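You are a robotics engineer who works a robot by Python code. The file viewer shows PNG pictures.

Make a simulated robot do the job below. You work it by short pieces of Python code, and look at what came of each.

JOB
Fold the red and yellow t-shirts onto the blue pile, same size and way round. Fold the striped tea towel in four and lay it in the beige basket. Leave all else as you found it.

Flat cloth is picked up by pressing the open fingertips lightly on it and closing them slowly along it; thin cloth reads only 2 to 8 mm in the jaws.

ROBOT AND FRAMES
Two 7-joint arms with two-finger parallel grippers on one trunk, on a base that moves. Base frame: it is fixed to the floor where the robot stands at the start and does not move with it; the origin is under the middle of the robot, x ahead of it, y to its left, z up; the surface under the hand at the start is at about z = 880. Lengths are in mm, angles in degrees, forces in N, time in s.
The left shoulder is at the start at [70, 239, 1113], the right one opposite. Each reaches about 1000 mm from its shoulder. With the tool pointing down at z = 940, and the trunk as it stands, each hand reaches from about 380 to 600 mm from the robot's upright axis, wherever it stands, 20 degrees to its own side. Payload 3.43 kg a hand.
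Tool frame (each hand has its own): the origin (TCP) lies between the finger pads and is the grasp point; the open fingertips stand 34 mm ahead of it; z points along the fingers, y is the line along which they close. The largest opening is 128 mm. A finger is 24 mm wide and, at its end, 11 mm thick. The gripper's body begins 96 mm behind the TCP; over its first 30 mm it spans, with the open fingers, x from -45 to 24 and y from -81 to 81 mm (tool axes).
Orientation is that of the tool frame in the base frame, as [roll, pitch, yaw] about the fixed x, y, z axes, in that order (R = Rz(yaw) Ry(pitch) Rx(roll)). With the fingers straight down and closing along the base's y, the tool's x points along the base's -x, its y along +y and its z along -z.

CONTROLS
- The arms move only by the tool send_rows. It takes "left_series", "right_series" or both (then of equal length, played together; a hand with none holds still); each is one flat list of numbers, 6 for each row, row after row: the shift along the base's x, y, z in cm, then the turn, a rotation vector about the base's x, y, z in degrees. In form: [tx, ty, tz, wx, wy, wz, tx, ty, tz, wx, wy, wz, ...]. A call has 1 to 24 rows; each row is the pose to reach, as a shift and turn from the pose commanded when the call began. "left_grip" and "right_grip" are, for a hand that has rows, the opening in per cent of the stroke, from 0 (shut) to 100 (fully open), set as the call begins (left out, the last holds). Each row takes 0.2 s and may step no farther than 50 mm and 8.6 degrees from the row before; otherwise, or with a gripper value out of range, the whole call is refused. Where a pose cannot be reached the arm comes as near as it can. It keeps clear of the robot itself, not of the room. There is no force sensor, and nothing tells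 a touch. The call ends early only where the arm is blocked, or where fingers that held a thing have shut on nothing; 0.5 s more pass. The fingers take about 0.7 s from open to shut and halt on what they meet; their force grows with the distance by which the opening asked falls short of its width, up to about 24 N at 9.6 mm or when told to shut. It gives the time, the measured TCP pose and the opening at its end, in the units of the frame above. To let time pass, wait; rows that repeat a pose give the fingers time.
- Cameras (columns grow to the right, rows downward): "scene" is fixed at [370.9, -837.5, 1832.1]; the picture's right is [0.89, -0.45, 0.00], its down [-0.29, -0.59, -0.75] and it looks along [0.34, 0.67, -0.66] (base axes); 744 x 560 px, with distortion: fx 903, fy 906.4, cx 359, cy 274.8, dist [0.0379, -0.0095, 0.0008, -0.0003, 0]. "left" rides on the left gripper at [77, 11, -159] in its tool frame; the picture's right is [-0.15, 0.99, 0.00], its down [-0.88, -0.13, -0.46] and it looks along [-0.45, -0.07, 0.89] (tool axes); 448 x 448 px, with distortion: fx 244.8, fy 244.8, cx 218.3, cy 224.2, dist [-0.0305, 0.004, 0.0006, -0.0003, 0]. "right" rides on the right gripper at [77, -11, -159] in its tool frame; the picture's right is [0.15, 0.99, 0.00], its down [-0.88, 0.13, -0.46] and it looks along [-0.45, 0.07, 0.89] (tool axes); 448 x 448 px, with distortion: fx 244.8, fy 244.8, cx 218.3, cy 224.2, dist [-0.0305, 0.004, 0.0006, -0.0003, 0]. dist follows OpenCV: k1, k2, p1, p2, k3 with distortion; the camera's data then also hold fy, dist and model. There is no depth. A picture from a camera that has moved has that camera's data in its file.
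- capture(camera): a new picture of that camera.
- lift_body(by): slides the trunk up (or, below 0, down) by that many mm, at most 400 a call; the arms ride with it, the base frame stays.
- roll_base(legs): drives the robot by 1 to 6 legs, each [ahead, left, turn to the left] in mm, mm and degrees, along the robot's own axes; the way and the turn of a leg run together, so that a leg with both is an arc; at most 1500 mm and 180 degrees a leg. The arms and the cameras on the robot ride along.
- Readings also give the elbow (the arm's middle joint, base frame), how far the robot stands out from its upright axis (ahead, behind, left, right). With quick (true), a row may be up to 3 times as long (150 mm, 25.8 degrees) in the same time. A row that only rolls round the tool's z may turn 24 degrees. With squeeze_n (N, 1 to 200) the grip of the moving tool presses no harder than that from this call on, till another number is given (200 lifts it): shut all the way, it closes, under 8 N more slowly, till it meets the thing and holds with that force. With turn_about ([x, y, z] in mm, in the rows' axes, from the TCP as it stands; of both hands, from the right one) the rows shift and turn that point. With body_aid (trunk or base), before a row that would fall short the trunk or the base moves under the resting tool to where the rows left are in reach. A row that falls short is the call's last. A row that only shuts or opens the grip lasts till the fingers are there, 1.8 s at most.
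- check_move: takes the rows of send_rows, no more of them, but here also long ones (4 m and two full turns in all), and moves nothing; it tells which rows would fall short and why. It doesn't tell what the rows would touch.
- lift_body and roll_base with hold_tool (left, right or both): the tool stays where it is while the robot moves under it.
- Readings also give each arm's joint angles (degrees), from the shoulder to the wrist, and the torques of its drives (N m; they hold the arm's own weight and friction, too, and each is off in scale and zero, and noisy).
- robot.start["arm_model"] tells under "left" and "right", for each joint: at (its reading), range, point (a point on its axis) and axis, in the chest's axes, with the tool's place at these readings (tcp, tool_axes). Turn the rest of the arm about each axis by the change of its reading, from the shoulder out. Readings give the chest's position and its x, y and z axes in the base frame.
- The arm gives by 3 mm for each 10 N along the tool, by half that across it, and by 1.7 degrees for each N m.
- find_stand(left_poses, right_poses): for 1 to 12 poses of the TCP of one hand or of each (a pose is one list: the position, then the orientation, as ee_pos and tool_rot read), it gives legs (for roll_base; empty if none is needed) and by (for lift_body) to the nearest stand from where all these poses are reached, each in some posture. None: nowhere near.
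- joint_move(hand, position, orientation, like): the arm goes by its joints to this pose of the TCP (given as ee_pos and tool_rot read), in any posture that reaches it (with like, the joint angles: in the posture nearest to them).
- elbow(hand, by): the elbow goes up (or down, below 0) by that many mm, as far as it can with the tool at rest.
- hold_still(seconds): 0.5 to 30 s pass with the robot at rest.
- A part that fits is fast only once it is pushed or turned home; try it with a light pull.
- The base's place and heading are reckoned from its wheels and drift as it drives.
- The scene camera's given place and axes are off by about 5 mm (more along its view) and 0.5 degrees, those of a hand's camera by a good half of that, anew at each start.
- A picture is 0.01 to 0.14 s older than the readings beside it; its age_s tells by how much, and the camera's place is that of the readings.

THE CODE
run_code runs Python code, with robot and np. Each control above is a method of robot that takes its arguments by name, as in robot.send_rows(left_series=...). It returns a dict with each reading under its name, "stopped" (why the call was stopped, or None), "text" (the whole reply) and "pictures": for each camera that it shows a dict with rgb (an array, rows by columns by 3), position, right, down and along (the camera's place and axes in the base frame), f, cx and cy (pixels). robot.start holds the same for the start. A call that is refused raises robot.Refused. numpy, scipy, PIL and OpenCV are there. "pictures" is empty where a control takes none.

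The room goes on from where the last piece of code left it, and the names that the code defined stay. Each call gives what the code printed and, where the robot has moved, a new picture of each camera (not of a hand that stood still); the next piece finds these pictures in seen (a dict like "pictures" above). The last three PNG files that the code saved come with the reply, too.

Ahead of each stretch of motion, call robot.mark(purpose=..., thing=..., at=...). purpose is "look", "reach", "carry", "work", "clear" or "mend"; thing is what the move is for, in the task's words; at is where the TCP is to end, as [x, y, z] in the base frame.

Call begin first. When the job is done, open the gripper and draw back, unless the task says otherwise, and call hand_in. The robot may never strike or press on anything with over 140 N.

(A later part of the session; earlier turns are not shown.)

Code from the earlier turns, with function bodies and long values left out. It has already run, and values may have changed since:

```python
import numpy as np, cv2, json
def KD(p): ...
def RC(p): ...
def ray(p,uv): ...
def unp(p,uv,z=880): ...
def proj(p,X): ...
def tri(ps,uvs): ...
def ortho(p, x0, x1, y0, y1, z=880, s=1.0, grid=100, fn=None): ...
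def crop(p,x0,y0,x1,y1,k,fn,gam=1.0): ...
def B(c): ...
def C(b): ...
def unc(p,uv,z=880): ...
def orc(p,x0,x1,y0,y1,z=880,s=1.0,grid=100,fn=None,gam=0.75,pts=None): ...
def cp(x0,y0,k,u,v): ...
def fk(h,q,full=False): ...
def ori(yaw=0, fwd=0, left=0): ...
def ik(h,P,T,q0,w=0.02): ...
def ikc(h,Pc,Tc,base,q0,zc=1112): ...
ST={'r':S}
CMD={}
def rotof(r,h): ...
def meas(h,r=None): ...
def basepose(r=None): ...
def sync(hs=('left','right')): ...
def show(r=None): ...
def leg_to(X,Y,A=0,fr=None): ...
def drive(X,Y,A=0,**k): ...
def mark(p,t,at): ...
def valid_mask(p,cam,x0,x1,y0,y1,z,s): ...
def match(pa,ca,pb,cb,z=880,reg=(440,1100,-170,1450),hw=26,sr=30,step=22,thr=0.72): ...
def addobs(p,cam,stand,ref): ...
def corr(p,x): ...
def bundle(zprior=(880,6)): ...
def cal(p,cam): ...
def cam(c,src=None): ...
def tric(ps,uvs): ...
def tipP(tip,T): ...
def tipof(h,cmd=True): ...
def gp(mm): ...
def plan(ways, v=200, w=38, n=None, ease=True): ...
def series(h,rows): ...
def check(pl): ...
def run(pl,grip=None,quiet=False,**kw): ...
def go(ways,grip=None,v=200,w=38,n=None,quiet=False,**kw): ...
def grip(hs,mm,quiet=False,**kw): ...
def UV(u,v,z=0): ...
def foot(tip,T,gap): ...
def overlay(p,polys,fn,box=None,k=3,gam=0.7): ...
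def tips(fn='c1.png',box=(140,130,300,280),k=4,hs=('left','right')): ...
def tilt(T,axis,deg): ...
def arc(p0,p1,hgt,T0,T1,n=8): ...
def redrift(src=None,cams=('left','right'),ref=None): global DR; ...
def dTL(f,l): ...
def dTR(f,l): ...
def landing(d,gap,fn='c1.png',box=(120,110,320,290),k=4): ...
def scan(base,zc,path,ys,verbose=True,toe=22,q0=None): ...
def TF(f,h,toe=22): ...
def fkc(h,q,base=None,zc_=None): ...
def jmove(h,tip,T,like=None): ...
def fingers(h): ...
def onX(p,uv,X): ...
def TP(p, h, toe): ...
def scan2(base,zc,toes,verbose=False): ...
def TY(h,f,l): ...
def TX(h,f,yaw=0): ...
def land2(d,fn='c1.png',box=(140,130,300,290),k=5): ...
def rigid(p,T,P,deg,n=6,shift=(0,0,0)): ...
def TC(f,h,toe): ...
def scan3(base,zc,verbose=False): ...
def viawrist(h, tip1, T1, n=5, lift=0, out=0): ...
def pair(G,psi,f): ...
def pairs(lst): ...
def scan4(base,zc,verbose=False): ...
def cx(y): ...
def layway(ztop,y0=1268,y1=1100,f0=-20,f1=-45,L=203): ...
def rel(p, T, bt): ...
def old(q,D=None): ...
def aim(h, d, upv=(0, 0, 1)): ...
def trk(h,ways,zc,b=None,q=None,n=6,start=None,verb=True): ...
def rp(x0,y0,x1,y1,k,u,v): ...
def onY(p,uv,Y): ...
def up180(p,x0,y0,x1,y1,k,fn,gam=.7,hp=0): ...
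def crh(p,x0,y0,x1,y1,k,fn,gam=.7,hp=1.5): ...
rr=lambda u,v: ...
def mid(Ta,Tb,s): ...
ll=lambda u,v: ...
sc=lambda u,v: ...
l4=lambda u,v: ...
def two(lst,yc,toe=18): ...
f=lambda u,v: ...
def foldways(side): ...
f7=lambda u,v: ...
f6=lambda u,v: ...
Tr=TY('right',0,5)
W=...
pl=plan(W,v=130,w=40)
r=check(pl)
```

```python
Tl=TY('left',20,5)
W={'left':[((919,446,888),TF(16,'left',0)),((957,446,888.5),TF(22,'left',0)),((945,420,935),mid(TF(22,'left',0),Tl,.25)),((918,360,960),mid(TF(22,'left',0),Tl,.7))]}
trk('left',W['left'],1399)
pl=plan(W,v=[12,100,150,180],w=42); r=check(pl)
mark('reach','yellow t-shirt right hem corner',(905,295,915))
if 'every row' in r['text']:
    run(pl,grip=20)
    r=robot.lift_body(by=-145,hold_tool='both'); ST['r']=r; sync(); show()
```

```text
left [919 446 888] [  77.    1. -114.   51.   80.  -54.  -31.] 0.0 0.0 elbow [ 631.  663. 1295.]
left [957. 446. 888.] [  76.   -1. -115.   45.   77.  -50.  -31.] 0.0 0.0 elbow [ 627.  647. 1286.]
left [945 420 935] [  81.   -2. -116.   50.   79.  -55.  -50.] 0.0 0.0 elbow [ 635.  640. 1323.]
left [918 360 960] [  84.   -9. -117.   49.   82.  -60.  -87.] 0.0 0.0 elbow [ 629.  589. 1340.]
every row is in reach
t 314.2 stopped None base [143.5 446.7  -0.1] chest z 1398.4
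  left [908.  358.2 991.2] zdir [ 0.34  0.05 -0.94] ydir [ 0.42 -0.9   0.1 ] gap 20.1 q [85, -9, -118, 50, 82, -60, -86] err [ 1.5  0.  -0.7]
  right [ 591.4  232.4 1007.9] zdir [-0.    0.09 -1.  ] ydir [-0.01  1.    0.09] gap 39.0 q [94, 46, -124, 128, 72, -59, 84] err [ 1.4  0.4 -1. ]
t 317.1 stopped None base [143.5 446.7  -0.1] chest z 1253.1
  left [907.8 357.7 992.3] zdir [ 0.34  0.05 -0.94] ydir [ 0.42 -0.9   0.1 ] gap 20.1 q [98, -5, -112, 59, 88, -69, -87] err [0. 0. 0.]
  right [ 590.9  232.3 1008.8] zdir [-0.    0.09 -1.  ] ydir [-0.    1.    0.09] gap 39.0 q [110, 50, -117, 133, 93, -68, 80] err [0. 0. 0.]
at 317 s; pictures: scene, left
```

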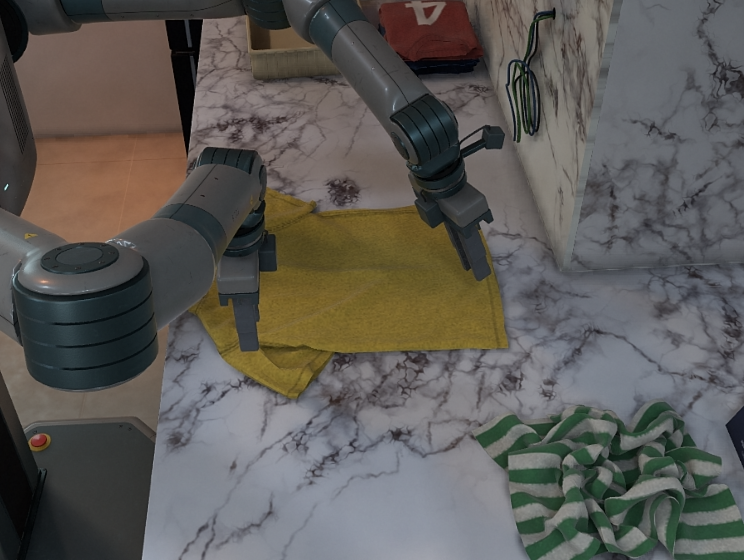

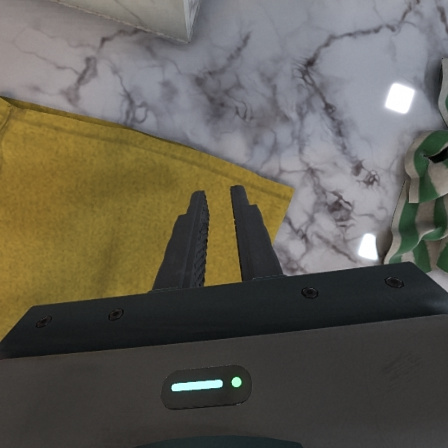

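```python
qr=robot.capture(camera='right')['pictures']['right']; R=cal(qr,'right'); S=cam('scene'); L=cam('left')
a=orc(S,440,1000,150,720,z=882,s=1.8,gam=.7,fn='c1.png')
orc(R,440,760,170,560,z=883,s=2.6,gam=.6,grid=50,fn='c2.png')
print(unc(S,(508.5,348.5),882),unc(L,(295,187),882),unc(S,(296,399.5),883),unc(S,(273,191),883))
H8={'scene':S,'right':R,'left':L}
```

```text
[959.19191722 276.69225073 882.        ] [959.66311408 277.2454698  882.        ] [649.52049172 198.10205288 883.        ] [610.09912327 684.49590176 883.        ]
at 317 s; pictures: c1.png, c2.png
```

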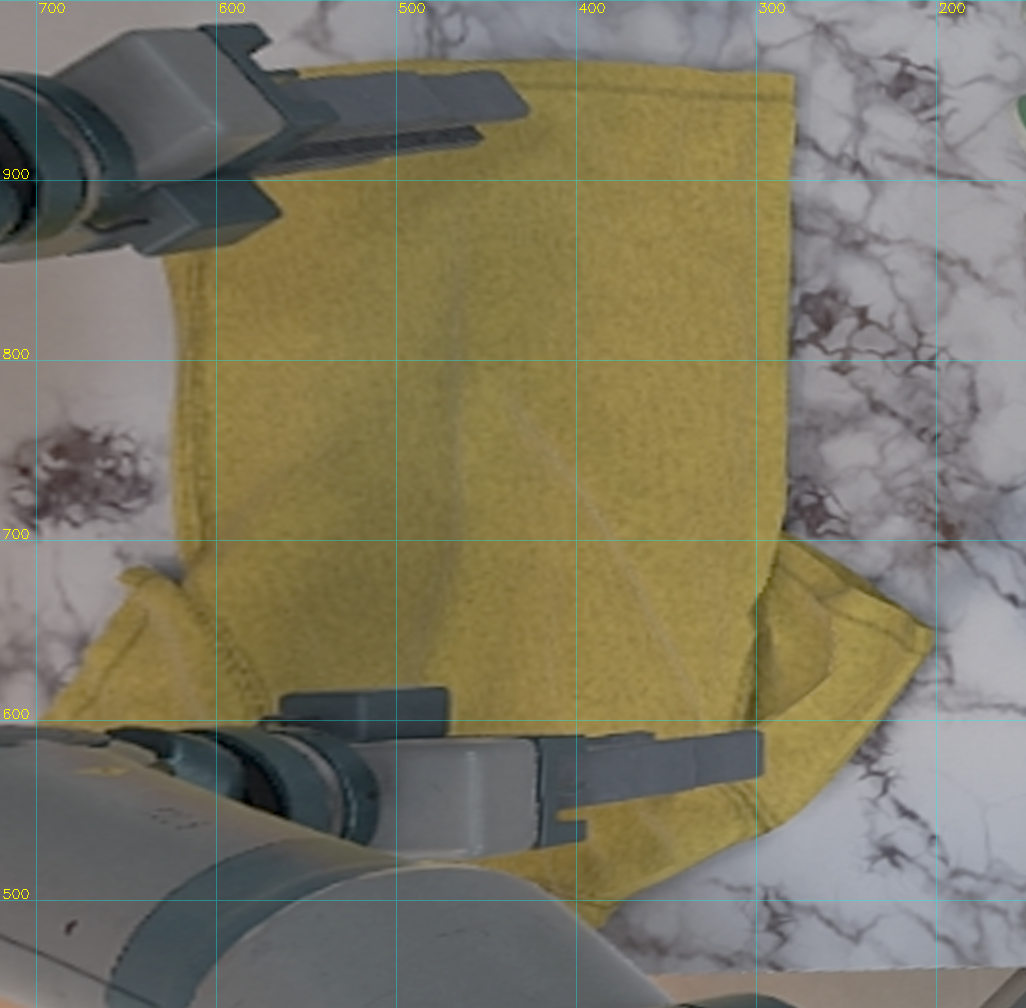

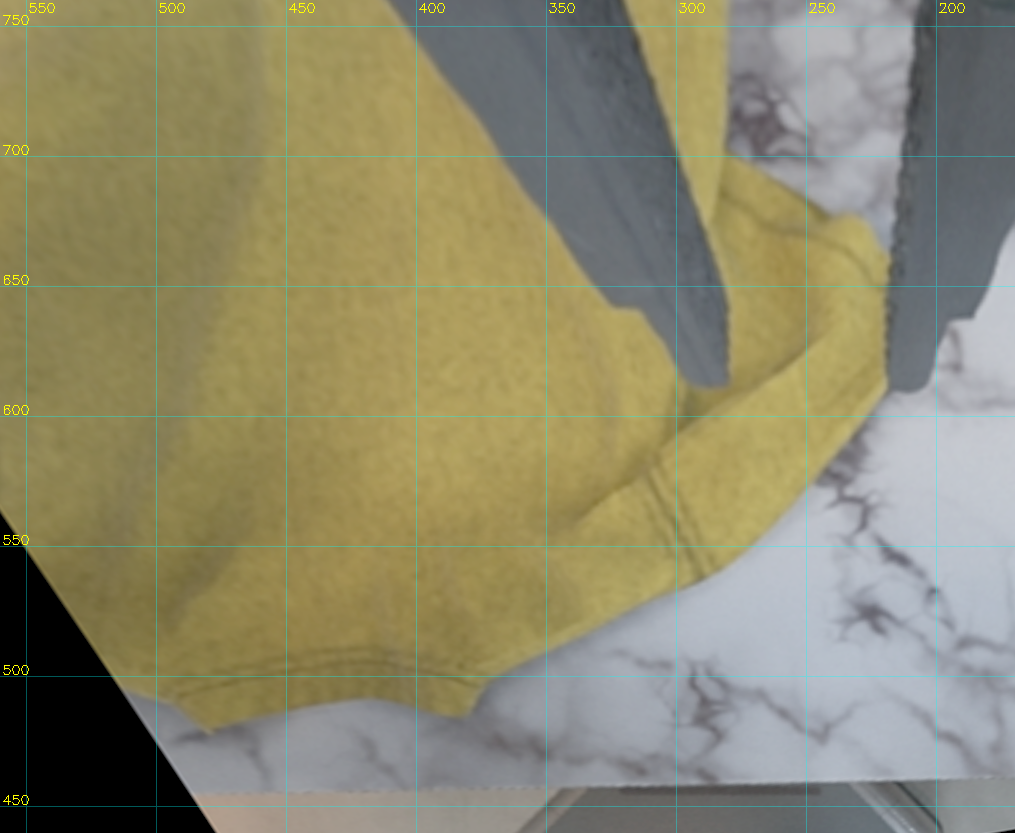

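```python
for f_ in (16,20,24):
    print(f_,trk('left',[((936,293,883),TY('left',f_,5))],1253,verb=False))
Tl=TY('left',22,5); Tr=TY('right',0,5)
tl=np.array([936,294,886.]); tr=np.array([645,216,882.])
print([f.round(1) for f in foot(tl,Tl,38)])
pl=plan({'left':[(tl+[0,0,26],Tl)],'right':[(tr+[0,0,34],Tr)]},v=130,w=40); r=check(pl)
mark('reach','yellow t-shirt right hem corner and cuff',tipP(tl,Tl))
if 'every row' in r['text']: run(pl,grip={'left':38,'right':42})
```

```text
16 (array([  79.79381778,  -20.        ,  -90.01958106,   27.25606876,   66.90057818,  -74.70694694, -130.10783985]), np.float64(20.78409305563948))
20 (array([  79.23800596,  -20.        ,  -90.49295193,   29.10435127,   63.28197432,  -73.58132476, -127.31927309]), np.float64(7.076882870935601))
24 (array([  86.32720752,  -20.        , -116.33715023,   34.86626988,   84.77686504,  -64.09739515, -119.16332262]), np.float64(0.005059472764558622))
[array([[947.1, 274.7, 888.8],
       [947.1, 263.7, 887.9],
       [924.9, 264.5, 878.9],
       [924.9, 275.5, 879.9]]), array([[947.1, 312.5, 892.1],
       [947.1, 323.5, 893.1],
       [924.9, 324.3, 884.1],
       [924.9, 313.3, 883.2]])]
every row is in reach
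t 318.6 stopped None base [143.5 446.7  -0.1] chest z 1253.2
  left [922.8 291.1 942.6] zdir [ 0.38  0.08 -0.92] ydir [ 0.   -1.   -0.08] gap 38.1 q [89, -19, -113, 37, 86, -68, -120] err [-0.5 -0.1 -0.8]
  right [644.6 213.1 949.9] zdir [ 0.    0.08 -1.  ] ydir [0.   1.   0.08] gap 42.0 q [103, 49, -119, 123, 88, -65, 72] err [-0.4  0.1  0. ]
at 319 s; pictures: scene, right, left
```

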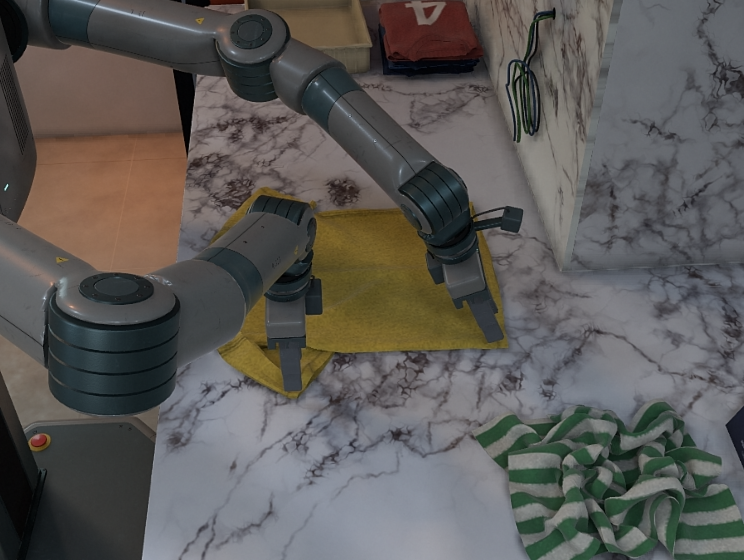

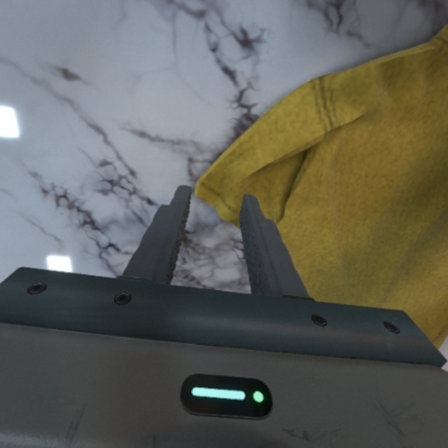

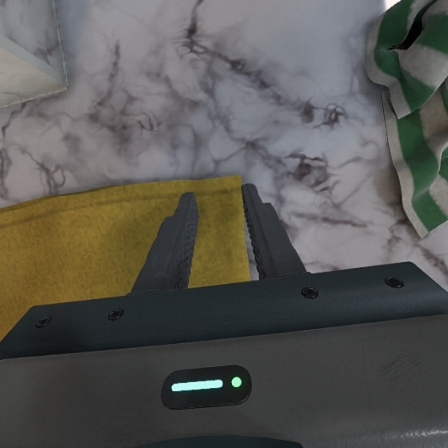

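```python
land2({'left':(tl,Tl,38),'right':(tr,Tr,42)},box=(140,110,300,290),k=5)
```

```text
at 319 s; pictures: c1.png
```

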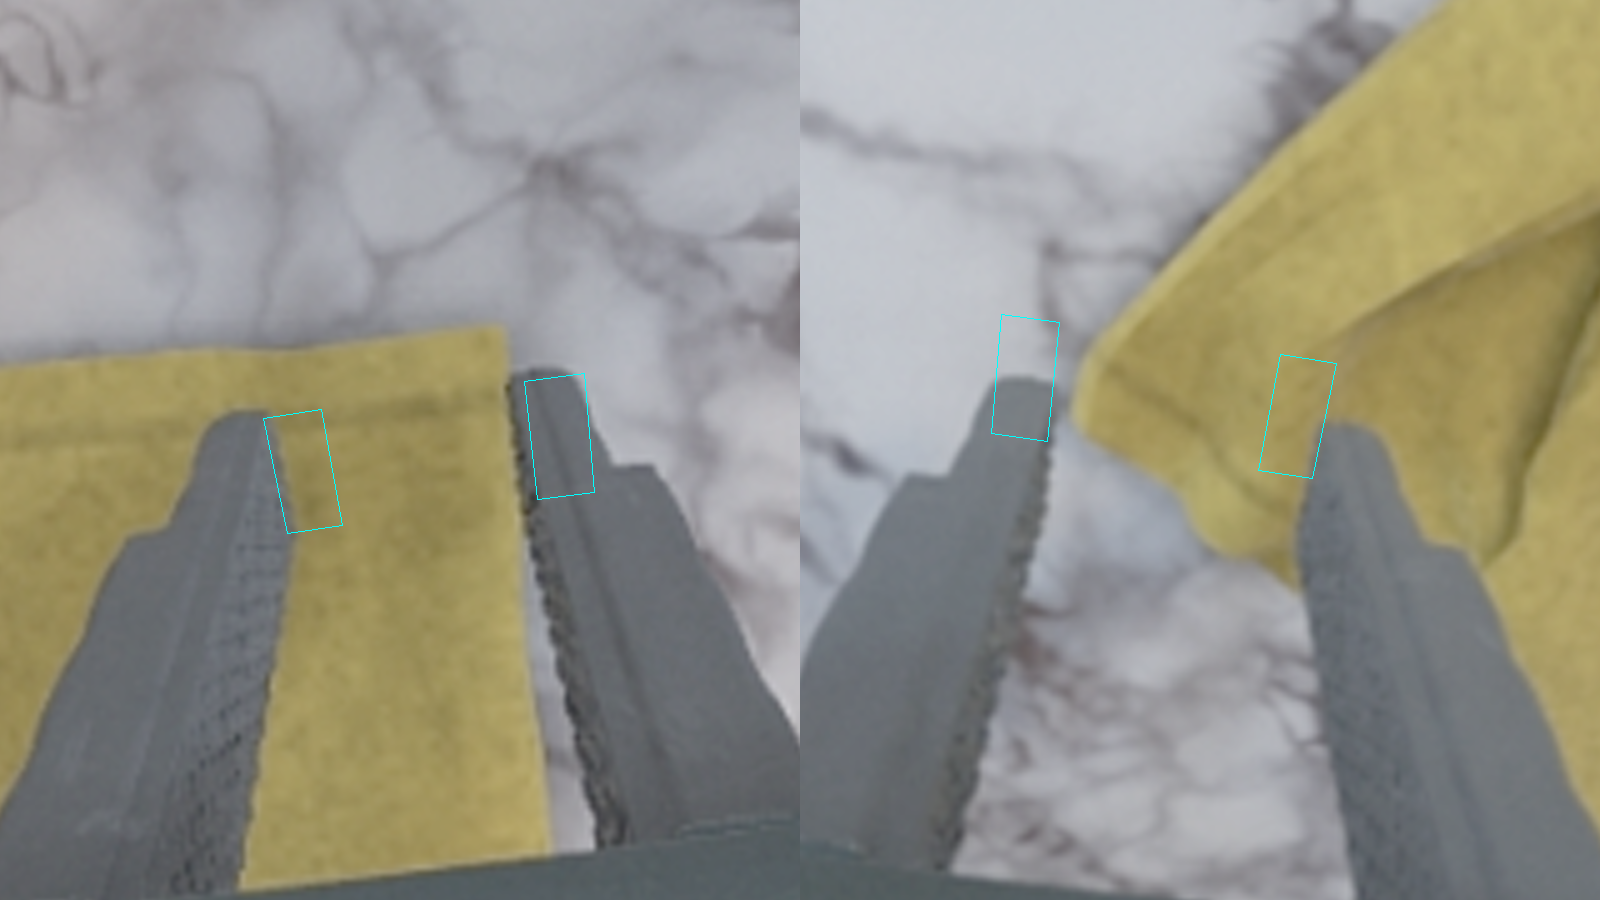

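```python
Tl=TY('left',22,3.5); tl=np.array([937,294,885.6]); tr=np.array([646,217,882.]); Tr=TY('right',0,4)
go({'left':[(tl,Tl)],'right':[(tr,Tr)]},v=60)
grip(['left','right'],0,squeeze_n=16)
```

```text
t 319.7 stopped None base [143.5 446.6  -0.1] chest z 1253.4
  left [924.4 292.1 918.1] zdir [ 0.38  0.06 -0.92] ydir [ 0.   -1.   -0.06] gap 38.0 q [87, -18, -113, 37, 84, -65, -120] err [0.2 0.  1. ]
  right [646.  214.8 916. ] zdir [ 0.01  0.07 -1.  ] ydir [0.   1.   0.07] gap 42.1 q [100, 47, -121, 121, 84, -63, 74] err [0.  0.1 0.1]
t 321.9 stopped None base [143.5 446.7  -0.1] chest z 1253.3
  left [924.8 291.5 917.8] zdir [ 0.38  0.06 -0.92] ydir [ 0.01 -1.   -0.06] gap 3.7 q [87, -19, -113, 35, 84, -65, -120] err [ 0.5 -0.6  0.7]
  right [645.6 214.9 915.9] zdir [ 0.    0.07 -1.  ] ydir [0.   1.   0.07] gap 3.4 q [100, 47, -121, 121, 84, -63, 74] err [-0.4  0.3 -0. ]
at 322 s; pictures: scene, right, left
```

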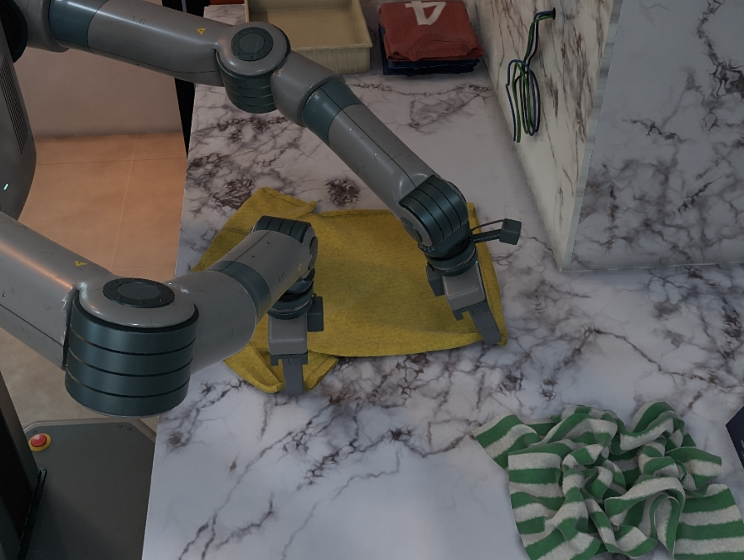

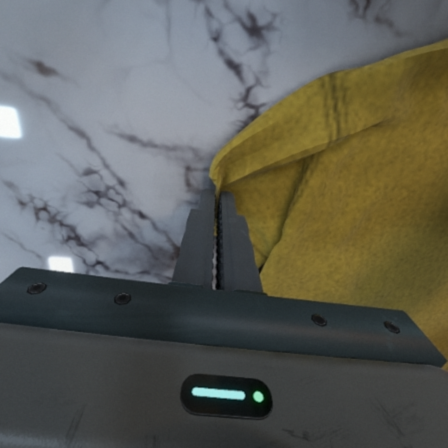

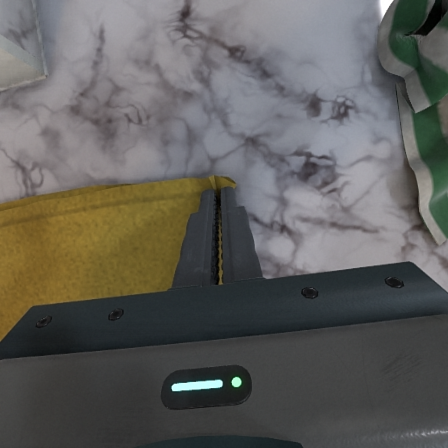

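```python
tips(box=(130,100,330,290),k=4)
orc(cam('scene'),440,1000,150,720,z=882,s=1.8,gam=.7,fn='c2.png')
```

```text
at 322 s; pictures: c1.png, c2.png
```

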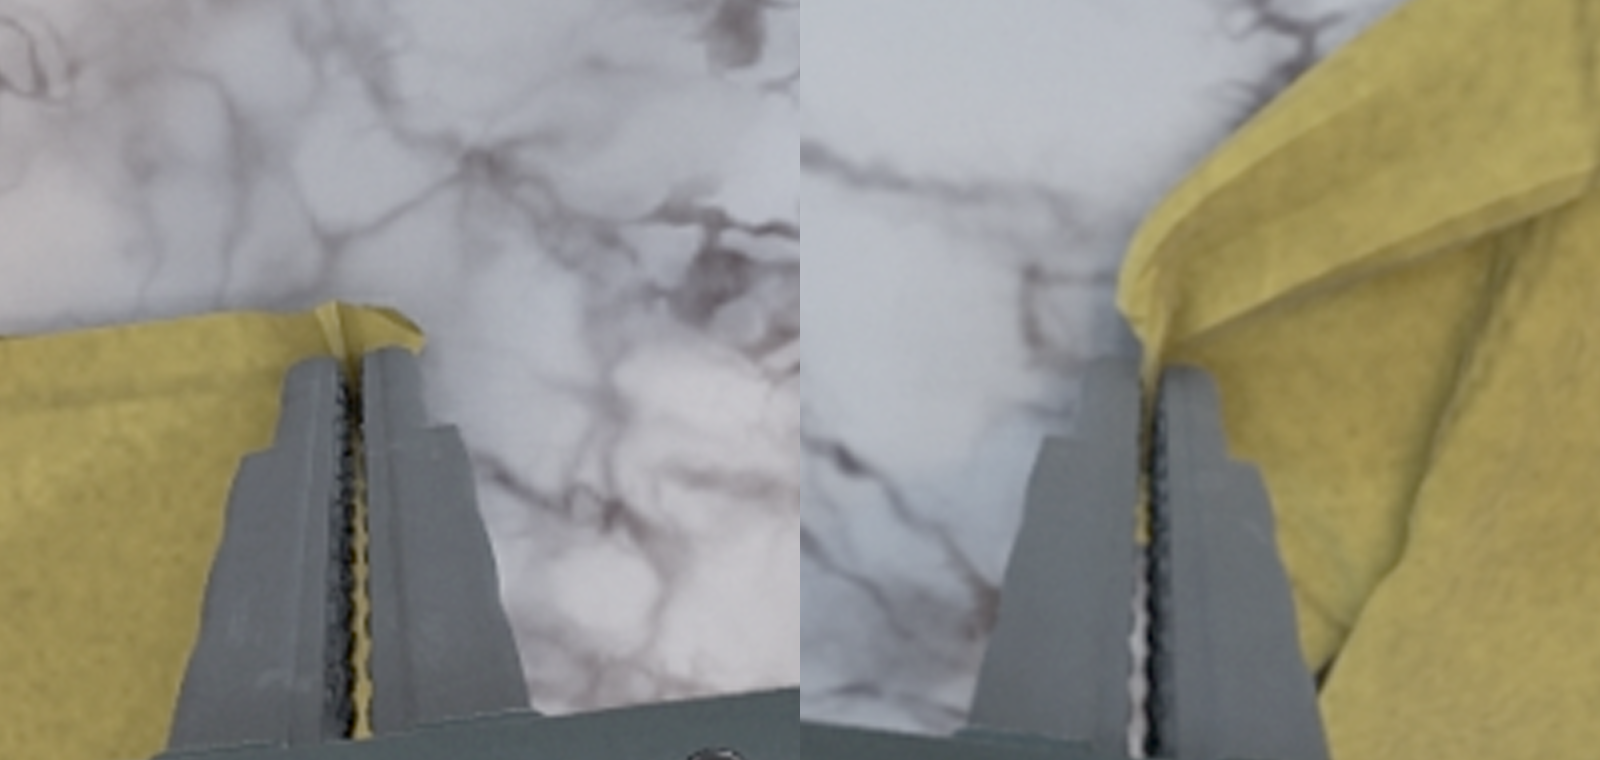

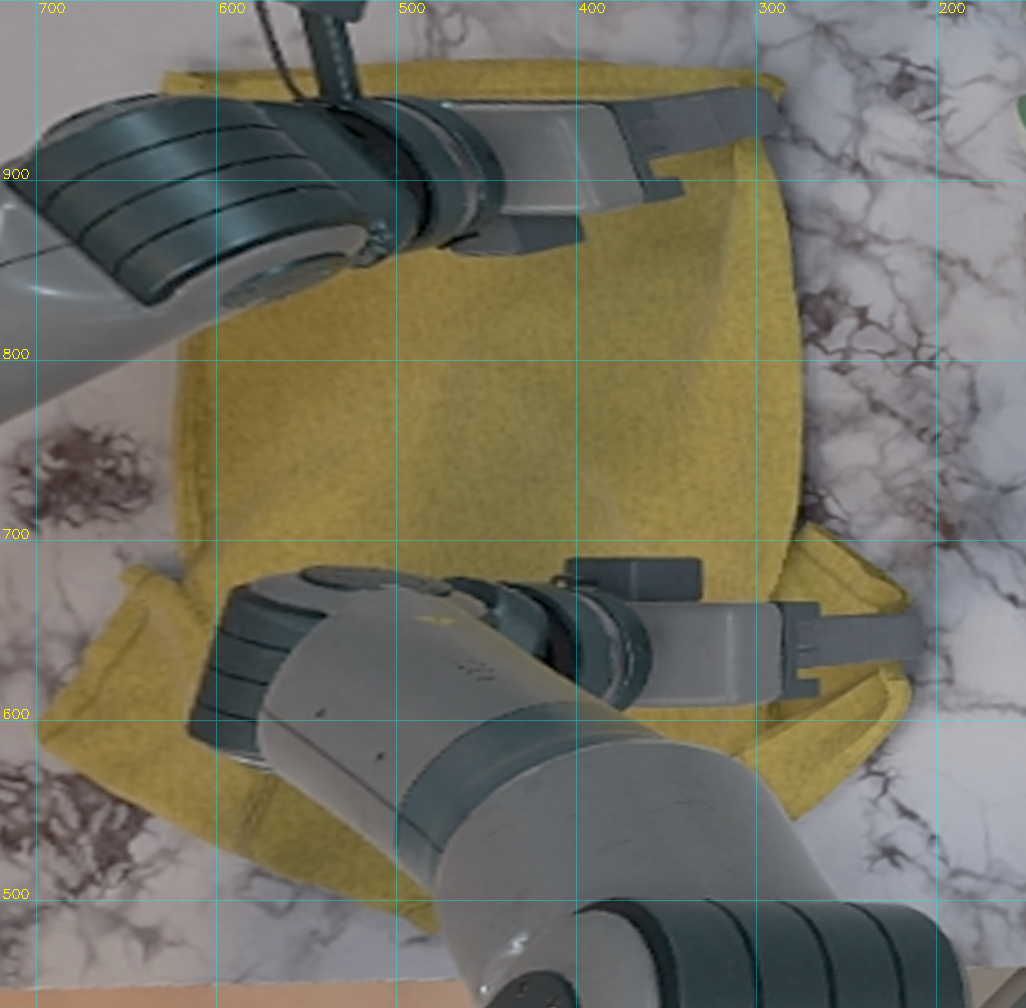

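```python
TlE=TY('left',20,-28); TrE=TY('right',0,-28)
aL=arc(np.array([938,296,895.]),np.array([939,402,898.]),40,Tl,TlE); aR=arc(np.array([606,208,908.]),np.array([600,482,903.]),100,Tr,TrE)
W={'left':[((938,295,893),Tl)]+aL,'right':[((610,206,903),Tr)]+aR}
for h in W: print(trk(h,W[h],1253,verb=False))
pl=plan(W,v=[70]+[150]*8,w=36); r=check(pl)
mark('work','yellow t-shirt: fold the right side in',tipP(*aR[-1]))
if 'every row' in r['text']: run(pl,grip=0,squeeze_n=200)
```

```text
(array([  84.35341928,   15.45284396, -102.18103265,   69.85428434,   87.26005267,  -41.58937426, -118.54161863]), np.float64(0.0023166320189841614))
(array([ 100.45963879,  -11.3240882 , -119.32512407,   95.26018568,  104.27117167,  -85.68223719,   99.47649434]), np.float64(0.00032826656022462143))
every row is in reach
t 326.6 stopped None base [143.5 446.7  -0.1] chest z 1254.2
  left [927.2 418.  925.3] zdir [ 0.34 -0.44 -0.83] ydir [ 0.   -0.88  0.47] gap 3.1 q [86, 16, -105, 71, 88, -40, -117] err [-0.2  1.  -0.9]
  right [601.  498.7 932.5] zdir [ 0.   -0.47 -0.88] ydir [ 0.    0.88 -0.47] gap 3.1 q [101, -12, -119, 96, 104, -86, 100] err [ 1.   0.8 -0.5]
at 327 s; pictures: scene, right, left
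```

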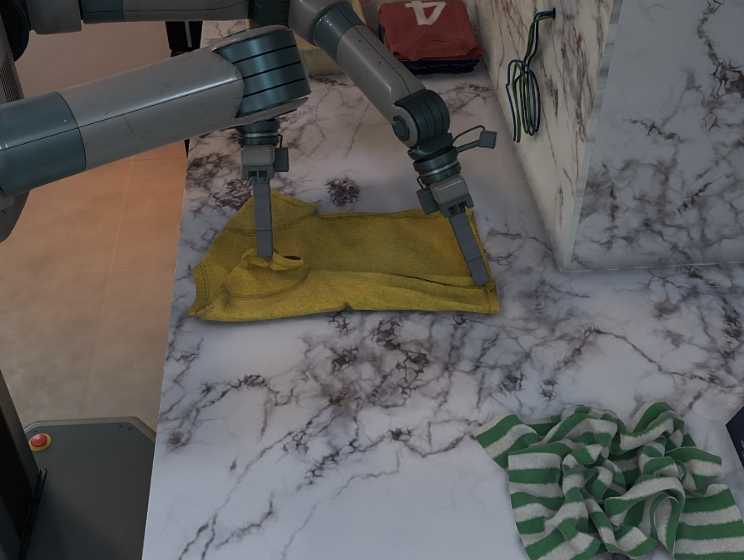

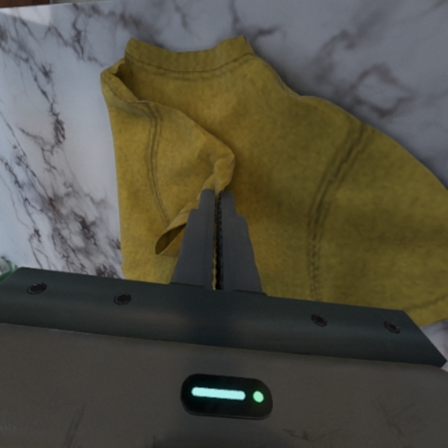

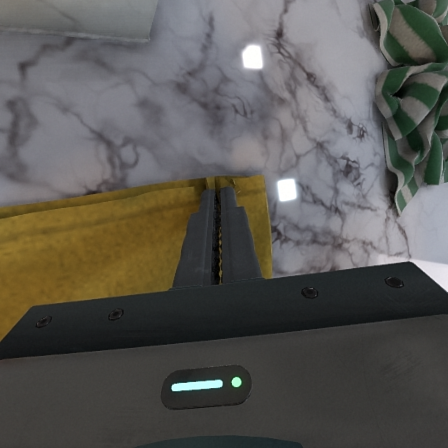

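```python
orc(cam('scene'),440,1000,250,720,z=884,s=2,gam=.7,grid=50,fn='c1.png')
crh(seen['scene'],170,170,530,380,4,'c2.png',hp=1.0)
```

```text
at 327 s; pictures: c1.png, c2.png
```

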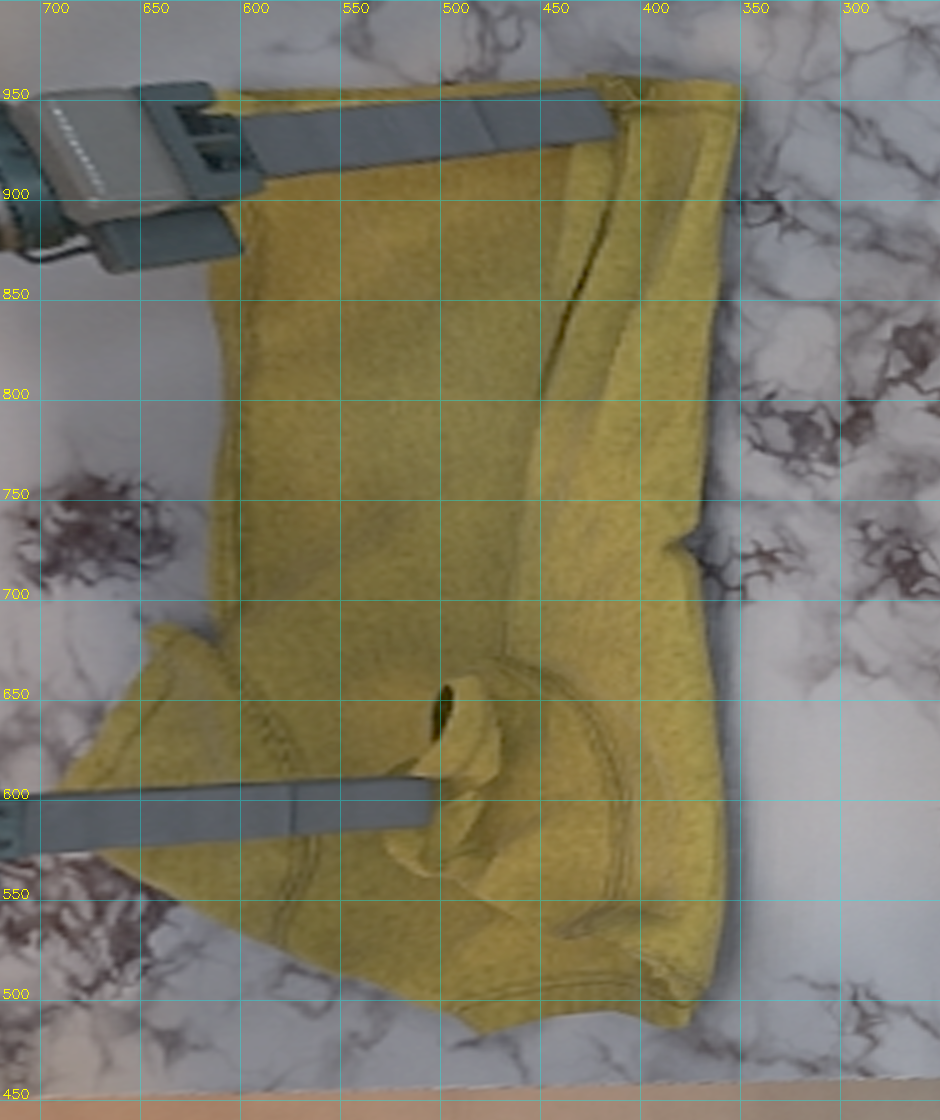

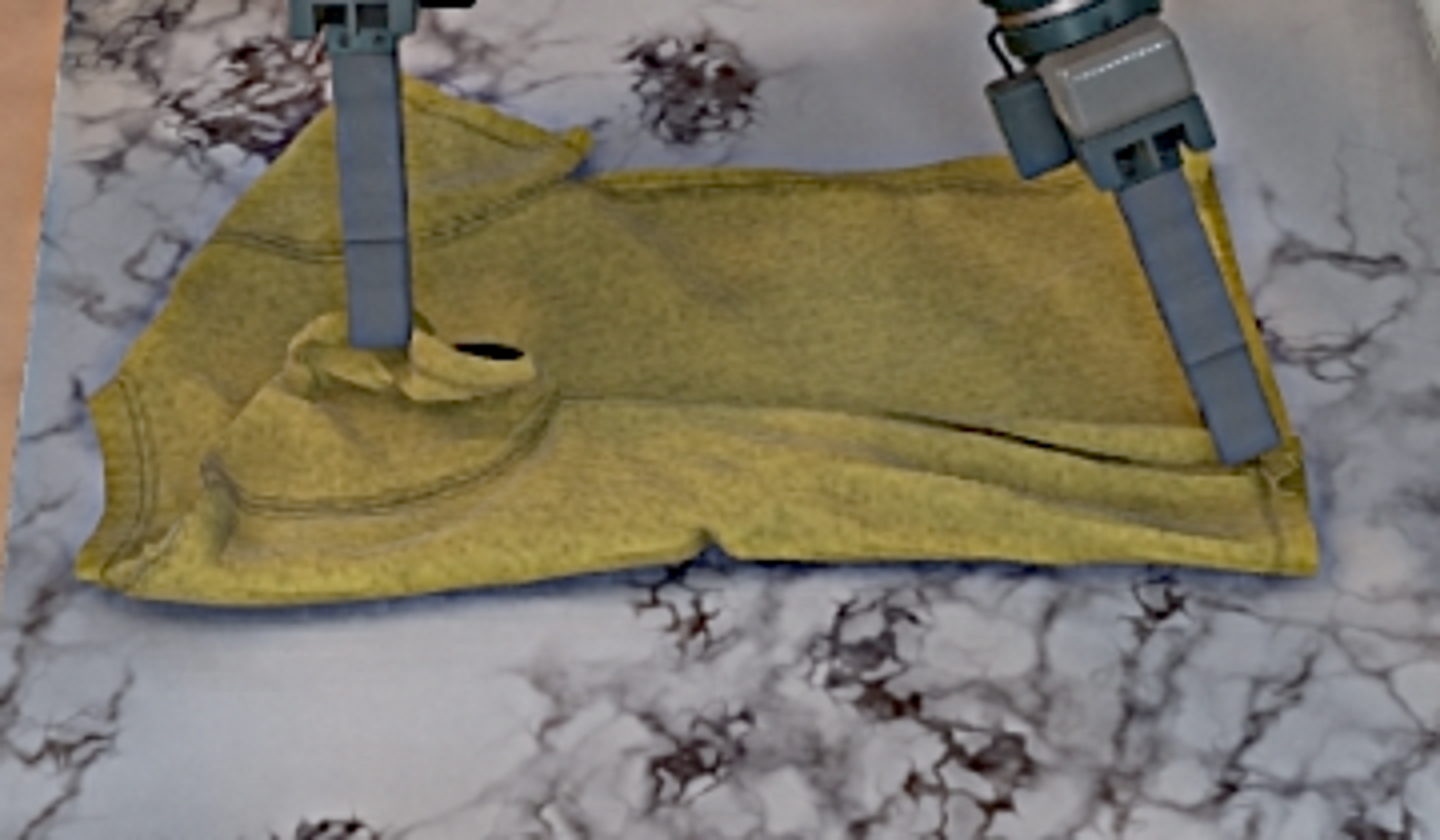

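```python
W={'left':[((938,372,925),TY('left',21,-16)),((938,335,932),TY('left',21,-6)),((938,312,915),TY('left',22,0))],
   'right':[((620,425,965),TY('right',0,-16)),((624,310,990),TY('right',0,-4)),((622,232,945),TY('right',0,8))]}
pl=plan(W,v=150,w=36); r=check(pl)
mark('mend','yellow t-shirt: right side folded too far in',(622,232,980))
if 'every row' in r['text']: run(pl)
```

```text
every row is in reach
t 330.2 stopped None base [143.5 446.7  -0.1] chest z 1253.2
  left [924.7 312.8 944.9] zdir [ 0.38 -0.   -0.93] ydir [ 0. -1.  0.] gap 3.1 q [92, -12, -113, 48, 86, -62, -115] err [-0.6  0.8 -1.6]
  right [622.7 227.3 978.4] zdir [ 0.    0.13 -0.99] ydir [0.   0.99 0.13] gap 3.1 q [106, 50, -118, 127, 91, -64, 74] err [ 0.7  0.  -0.3]
at 330 s; pictures: scene, right, left
```

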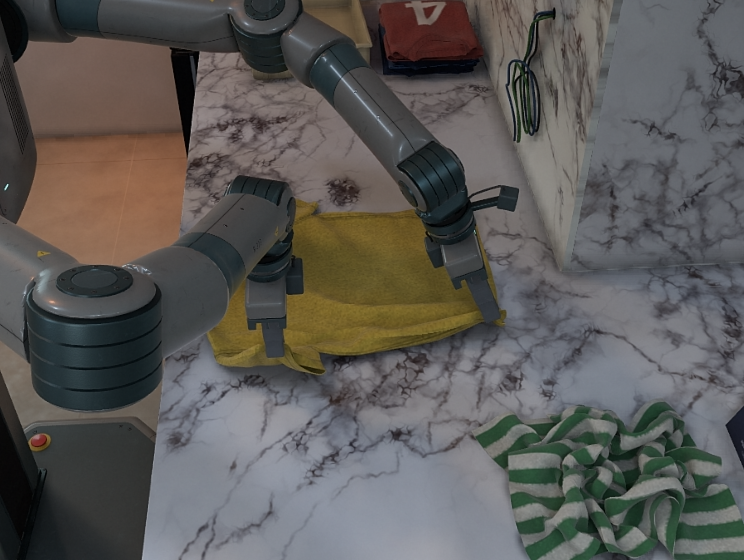

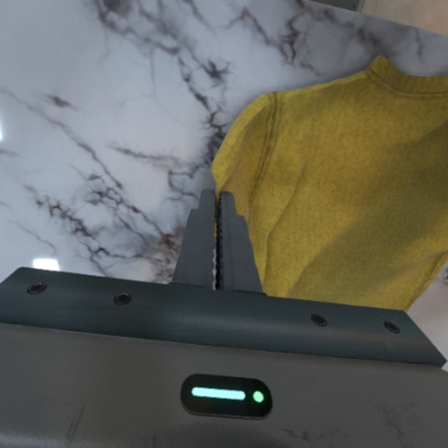

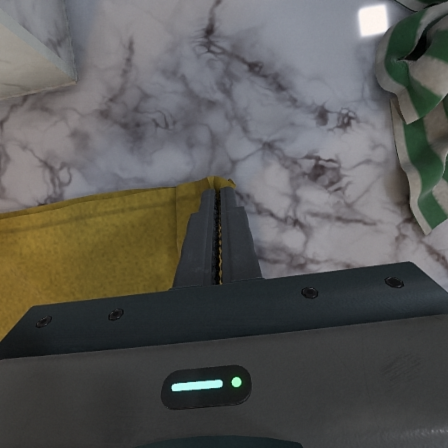

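```python
orc(cam('scene'),440,1000,200,720,z=884,s=1.8,gam=.7,grid=50,fn='c1.png')
orc(cam('right'),440,700,200,560,z=884,s=2.5,gam=.6,grid=50,fn='c2.png')
```

```text
at 330 s; pictures: c1.png, c2.png
```

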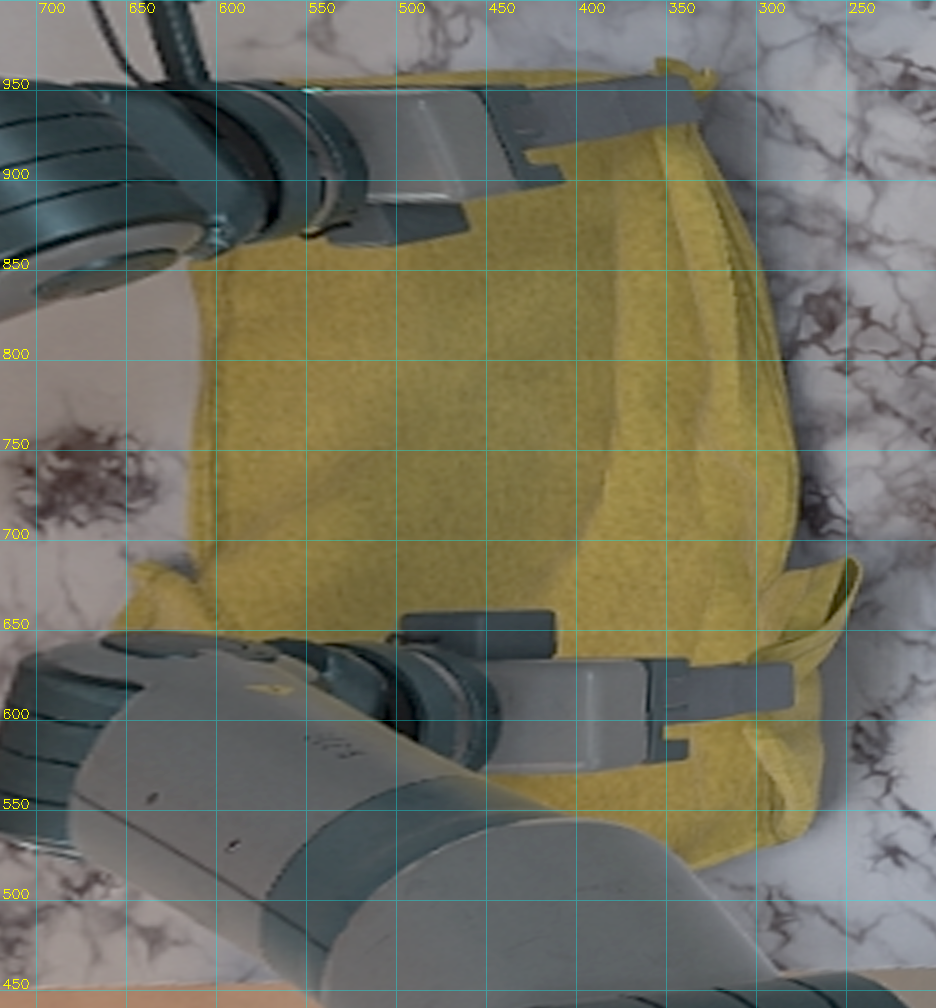

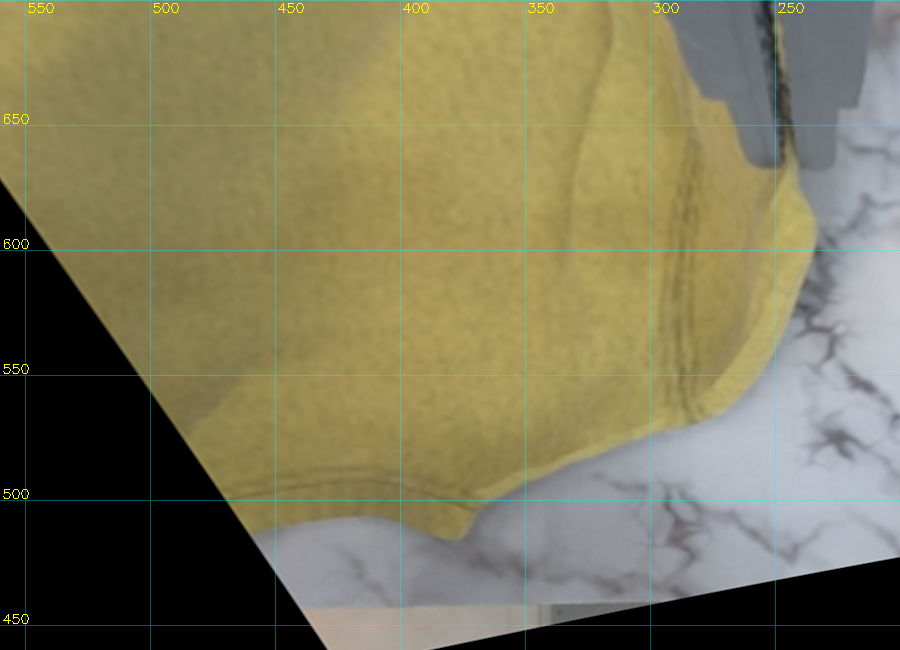

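```python
W={'left':[((938,330,926),TY('left',21,-6)),((938,365,922),TY('left',21,-16)),((938,388,908),TY('left',20,-24)),((938,398,898),TlE)],
   'right':[((623,290,975),TY('right',0,-2)),((624,370,968),TY('right',0,-14)),((623,432,935),TY('right',0,-23)),((622,464,903),TrE)]}
pl=plan(W,v=140,w=36); r=check(pl)
mark('work','yellow t-shirt: fold the right side in',(622,480,933))
if 'every row' in r['text']: run(pl)
```

```text
every row is in reach
t 333.6 stopped None base [143.5 446.7  -0.1] chest z 1253.6
  left [925.8 414.4 924.8] zdir [ 0.35 -0.44 -0.83] ydir [ 0.   -0.88  0.47] gap 3.0 q [86, 15, -105, 72, 88, -40, -116] err [-0.5  1.4 -1.4]
  right [621.9 480.5 932.6] zdir [ 0.01 -0.47 -0.88] ydir [-0.    0.88 -0.47] gap 3.1 q [100, -8, -119, 96, 102, -86, 98] err [-0.1  0.6 -0.4]
at 334 s; pictures: scene, right, left
```

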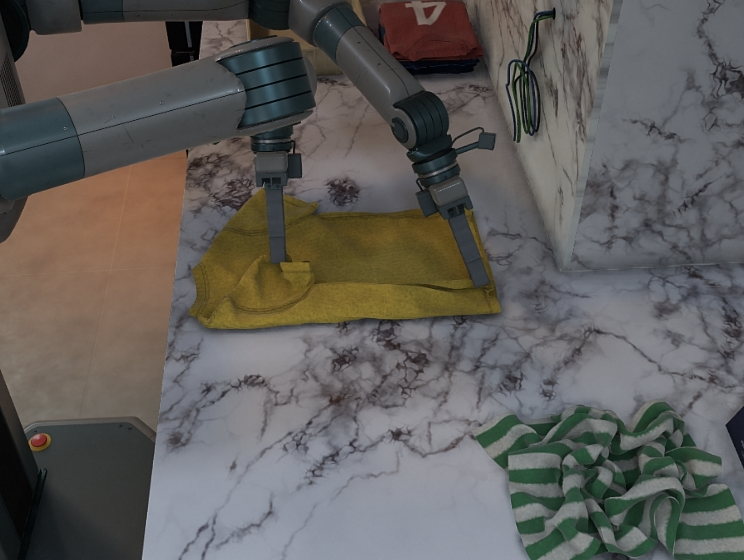

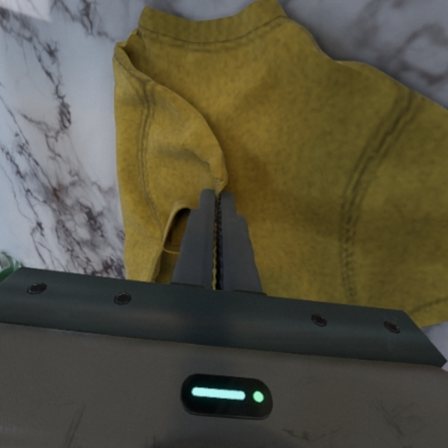

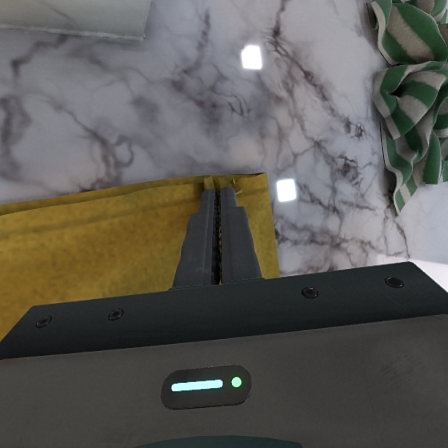

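```python
orc(cam('scene'),440,1000,250,720,z=884,s=2,gam=.7,grid=50,fn='c1.png')
crh(seen['scene'],170,170,530,380,4,'c2.png',hp=1.0)
```

```text
at 334 s; pictures: c1.png, c2.png
```

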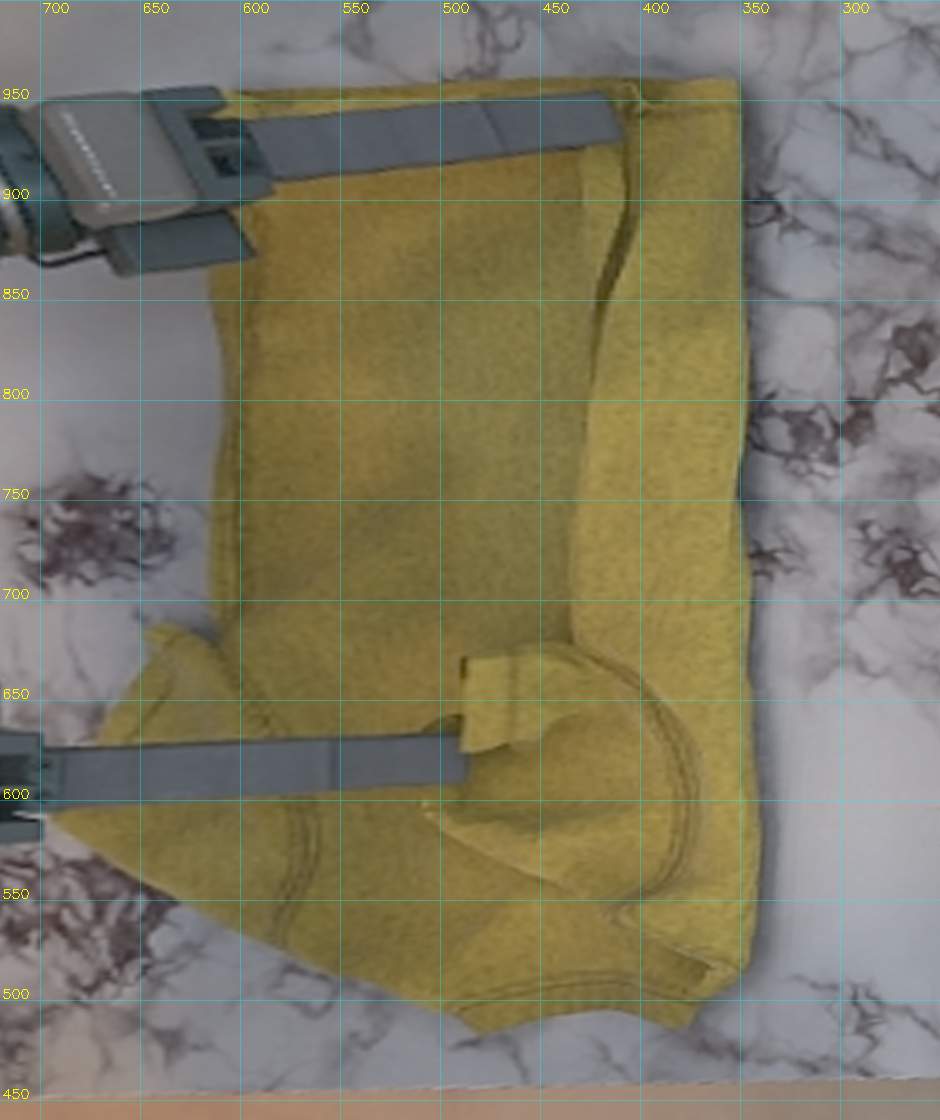

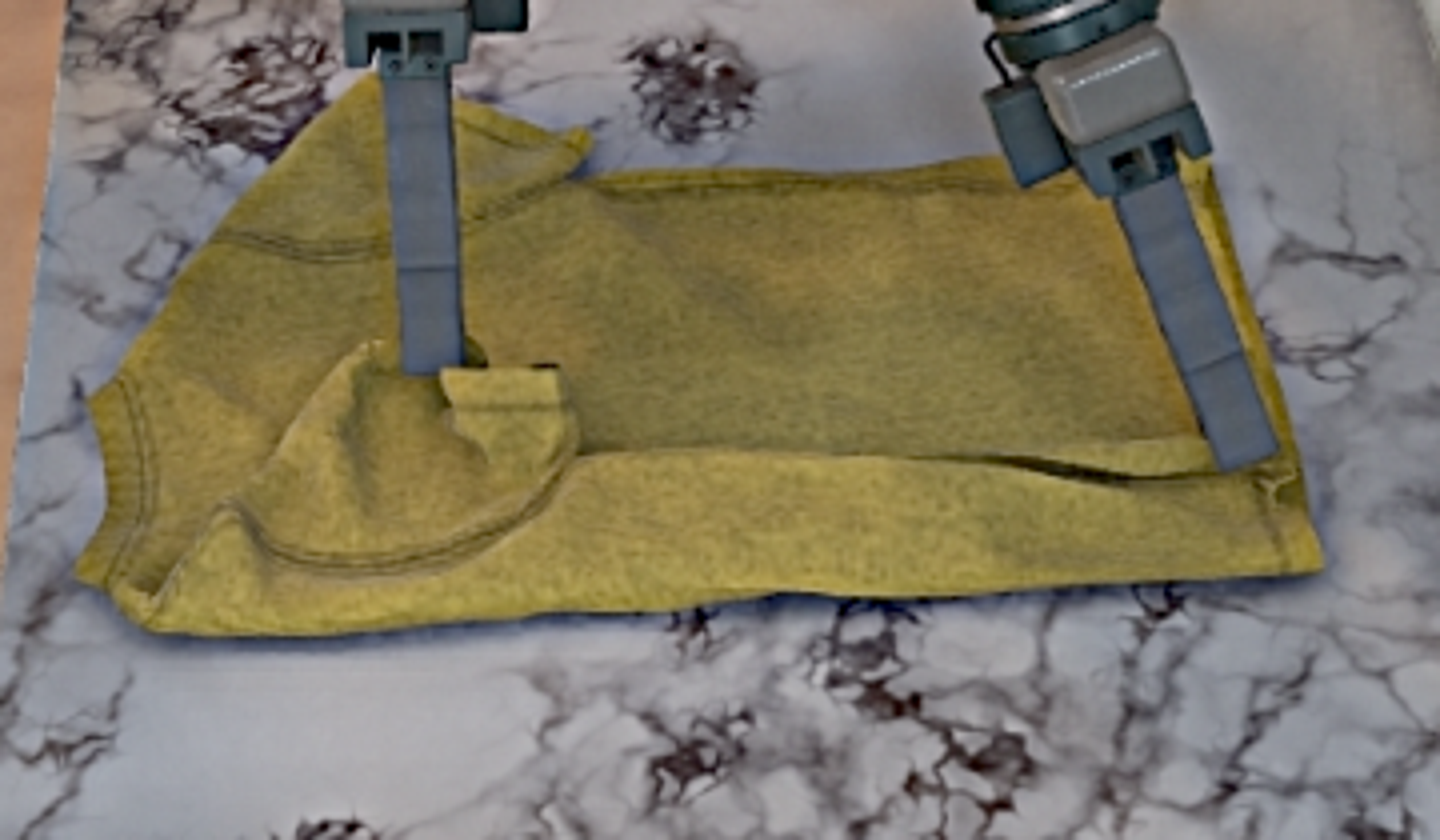

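```python
Tl2=TY('left',10,-4); Tr2=TY('right',0,-3)
W={'left':[((938,403,902),TY('left',20,-25)),((938,442,897),TY('left',18,-5)),((940,490,935),TY('left',15,-4)),((940,600,925),Tl2)],
   'right':[((621,469,904),TY('right',0,-25)),((613,520,896),TY('right',0,-5)),((606,570,945),TY('right',0,-3)),((594,676,930),Tr2)]}
for h in W: print(trk(h,W[h],1253,verb=False))
pl=plan(W,v=[15,90,170,190],w=38); r=check(pl)
if 'every row' in r['text']:
    mark('clear','yellow t-shirt right flap',(610,560,975))
    go({h:W[h][:3] for h in W},v=[15,90,170],grip=19,quiet=True)
    mark('reach','yellow t-shirt left hem corner and cuff',(590,680,916))
    go({h:W[h][3:] for h in W},v=190,grip={'left':40,'right':40})
```

```text
(array([  93.57498843,   20.83378261, -109.67803157,   64.0301777 ,   97.51255434,  -65.15751487, -137.11172091]), np.float64(0.0012457980712769438))
(array([  97.70396068,  -17.68913289, -106.87978807,   83.70736361,  100.53925933,  -74.77911044,   98.43714742]), np.float64(0.0008802480976529542))
every row is in reach
t 337.1 stopped None base [143.5 446.6  -0.1] chest z 1252.6
  left [934.2 602.4 957.4] zdir [ 0.18 -0.07 -0.98] ydir [ 0.   -1.    0.07] gap 40.0 q [94, 21, -110, 66, 97, -65, -136] err [ 0.1  0.1 -1. ]
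  right [594.6 677.3 963.9] zdir [-0.   -0.06 -1.  ] ydir [ 0.01  1.   -0.06] gap 40.1 q [99, -18, -107, 84, 101, -75, 99] err [ 0.6 -0.4 -0.1]
at 337 s; pictures: scene, right, left
```

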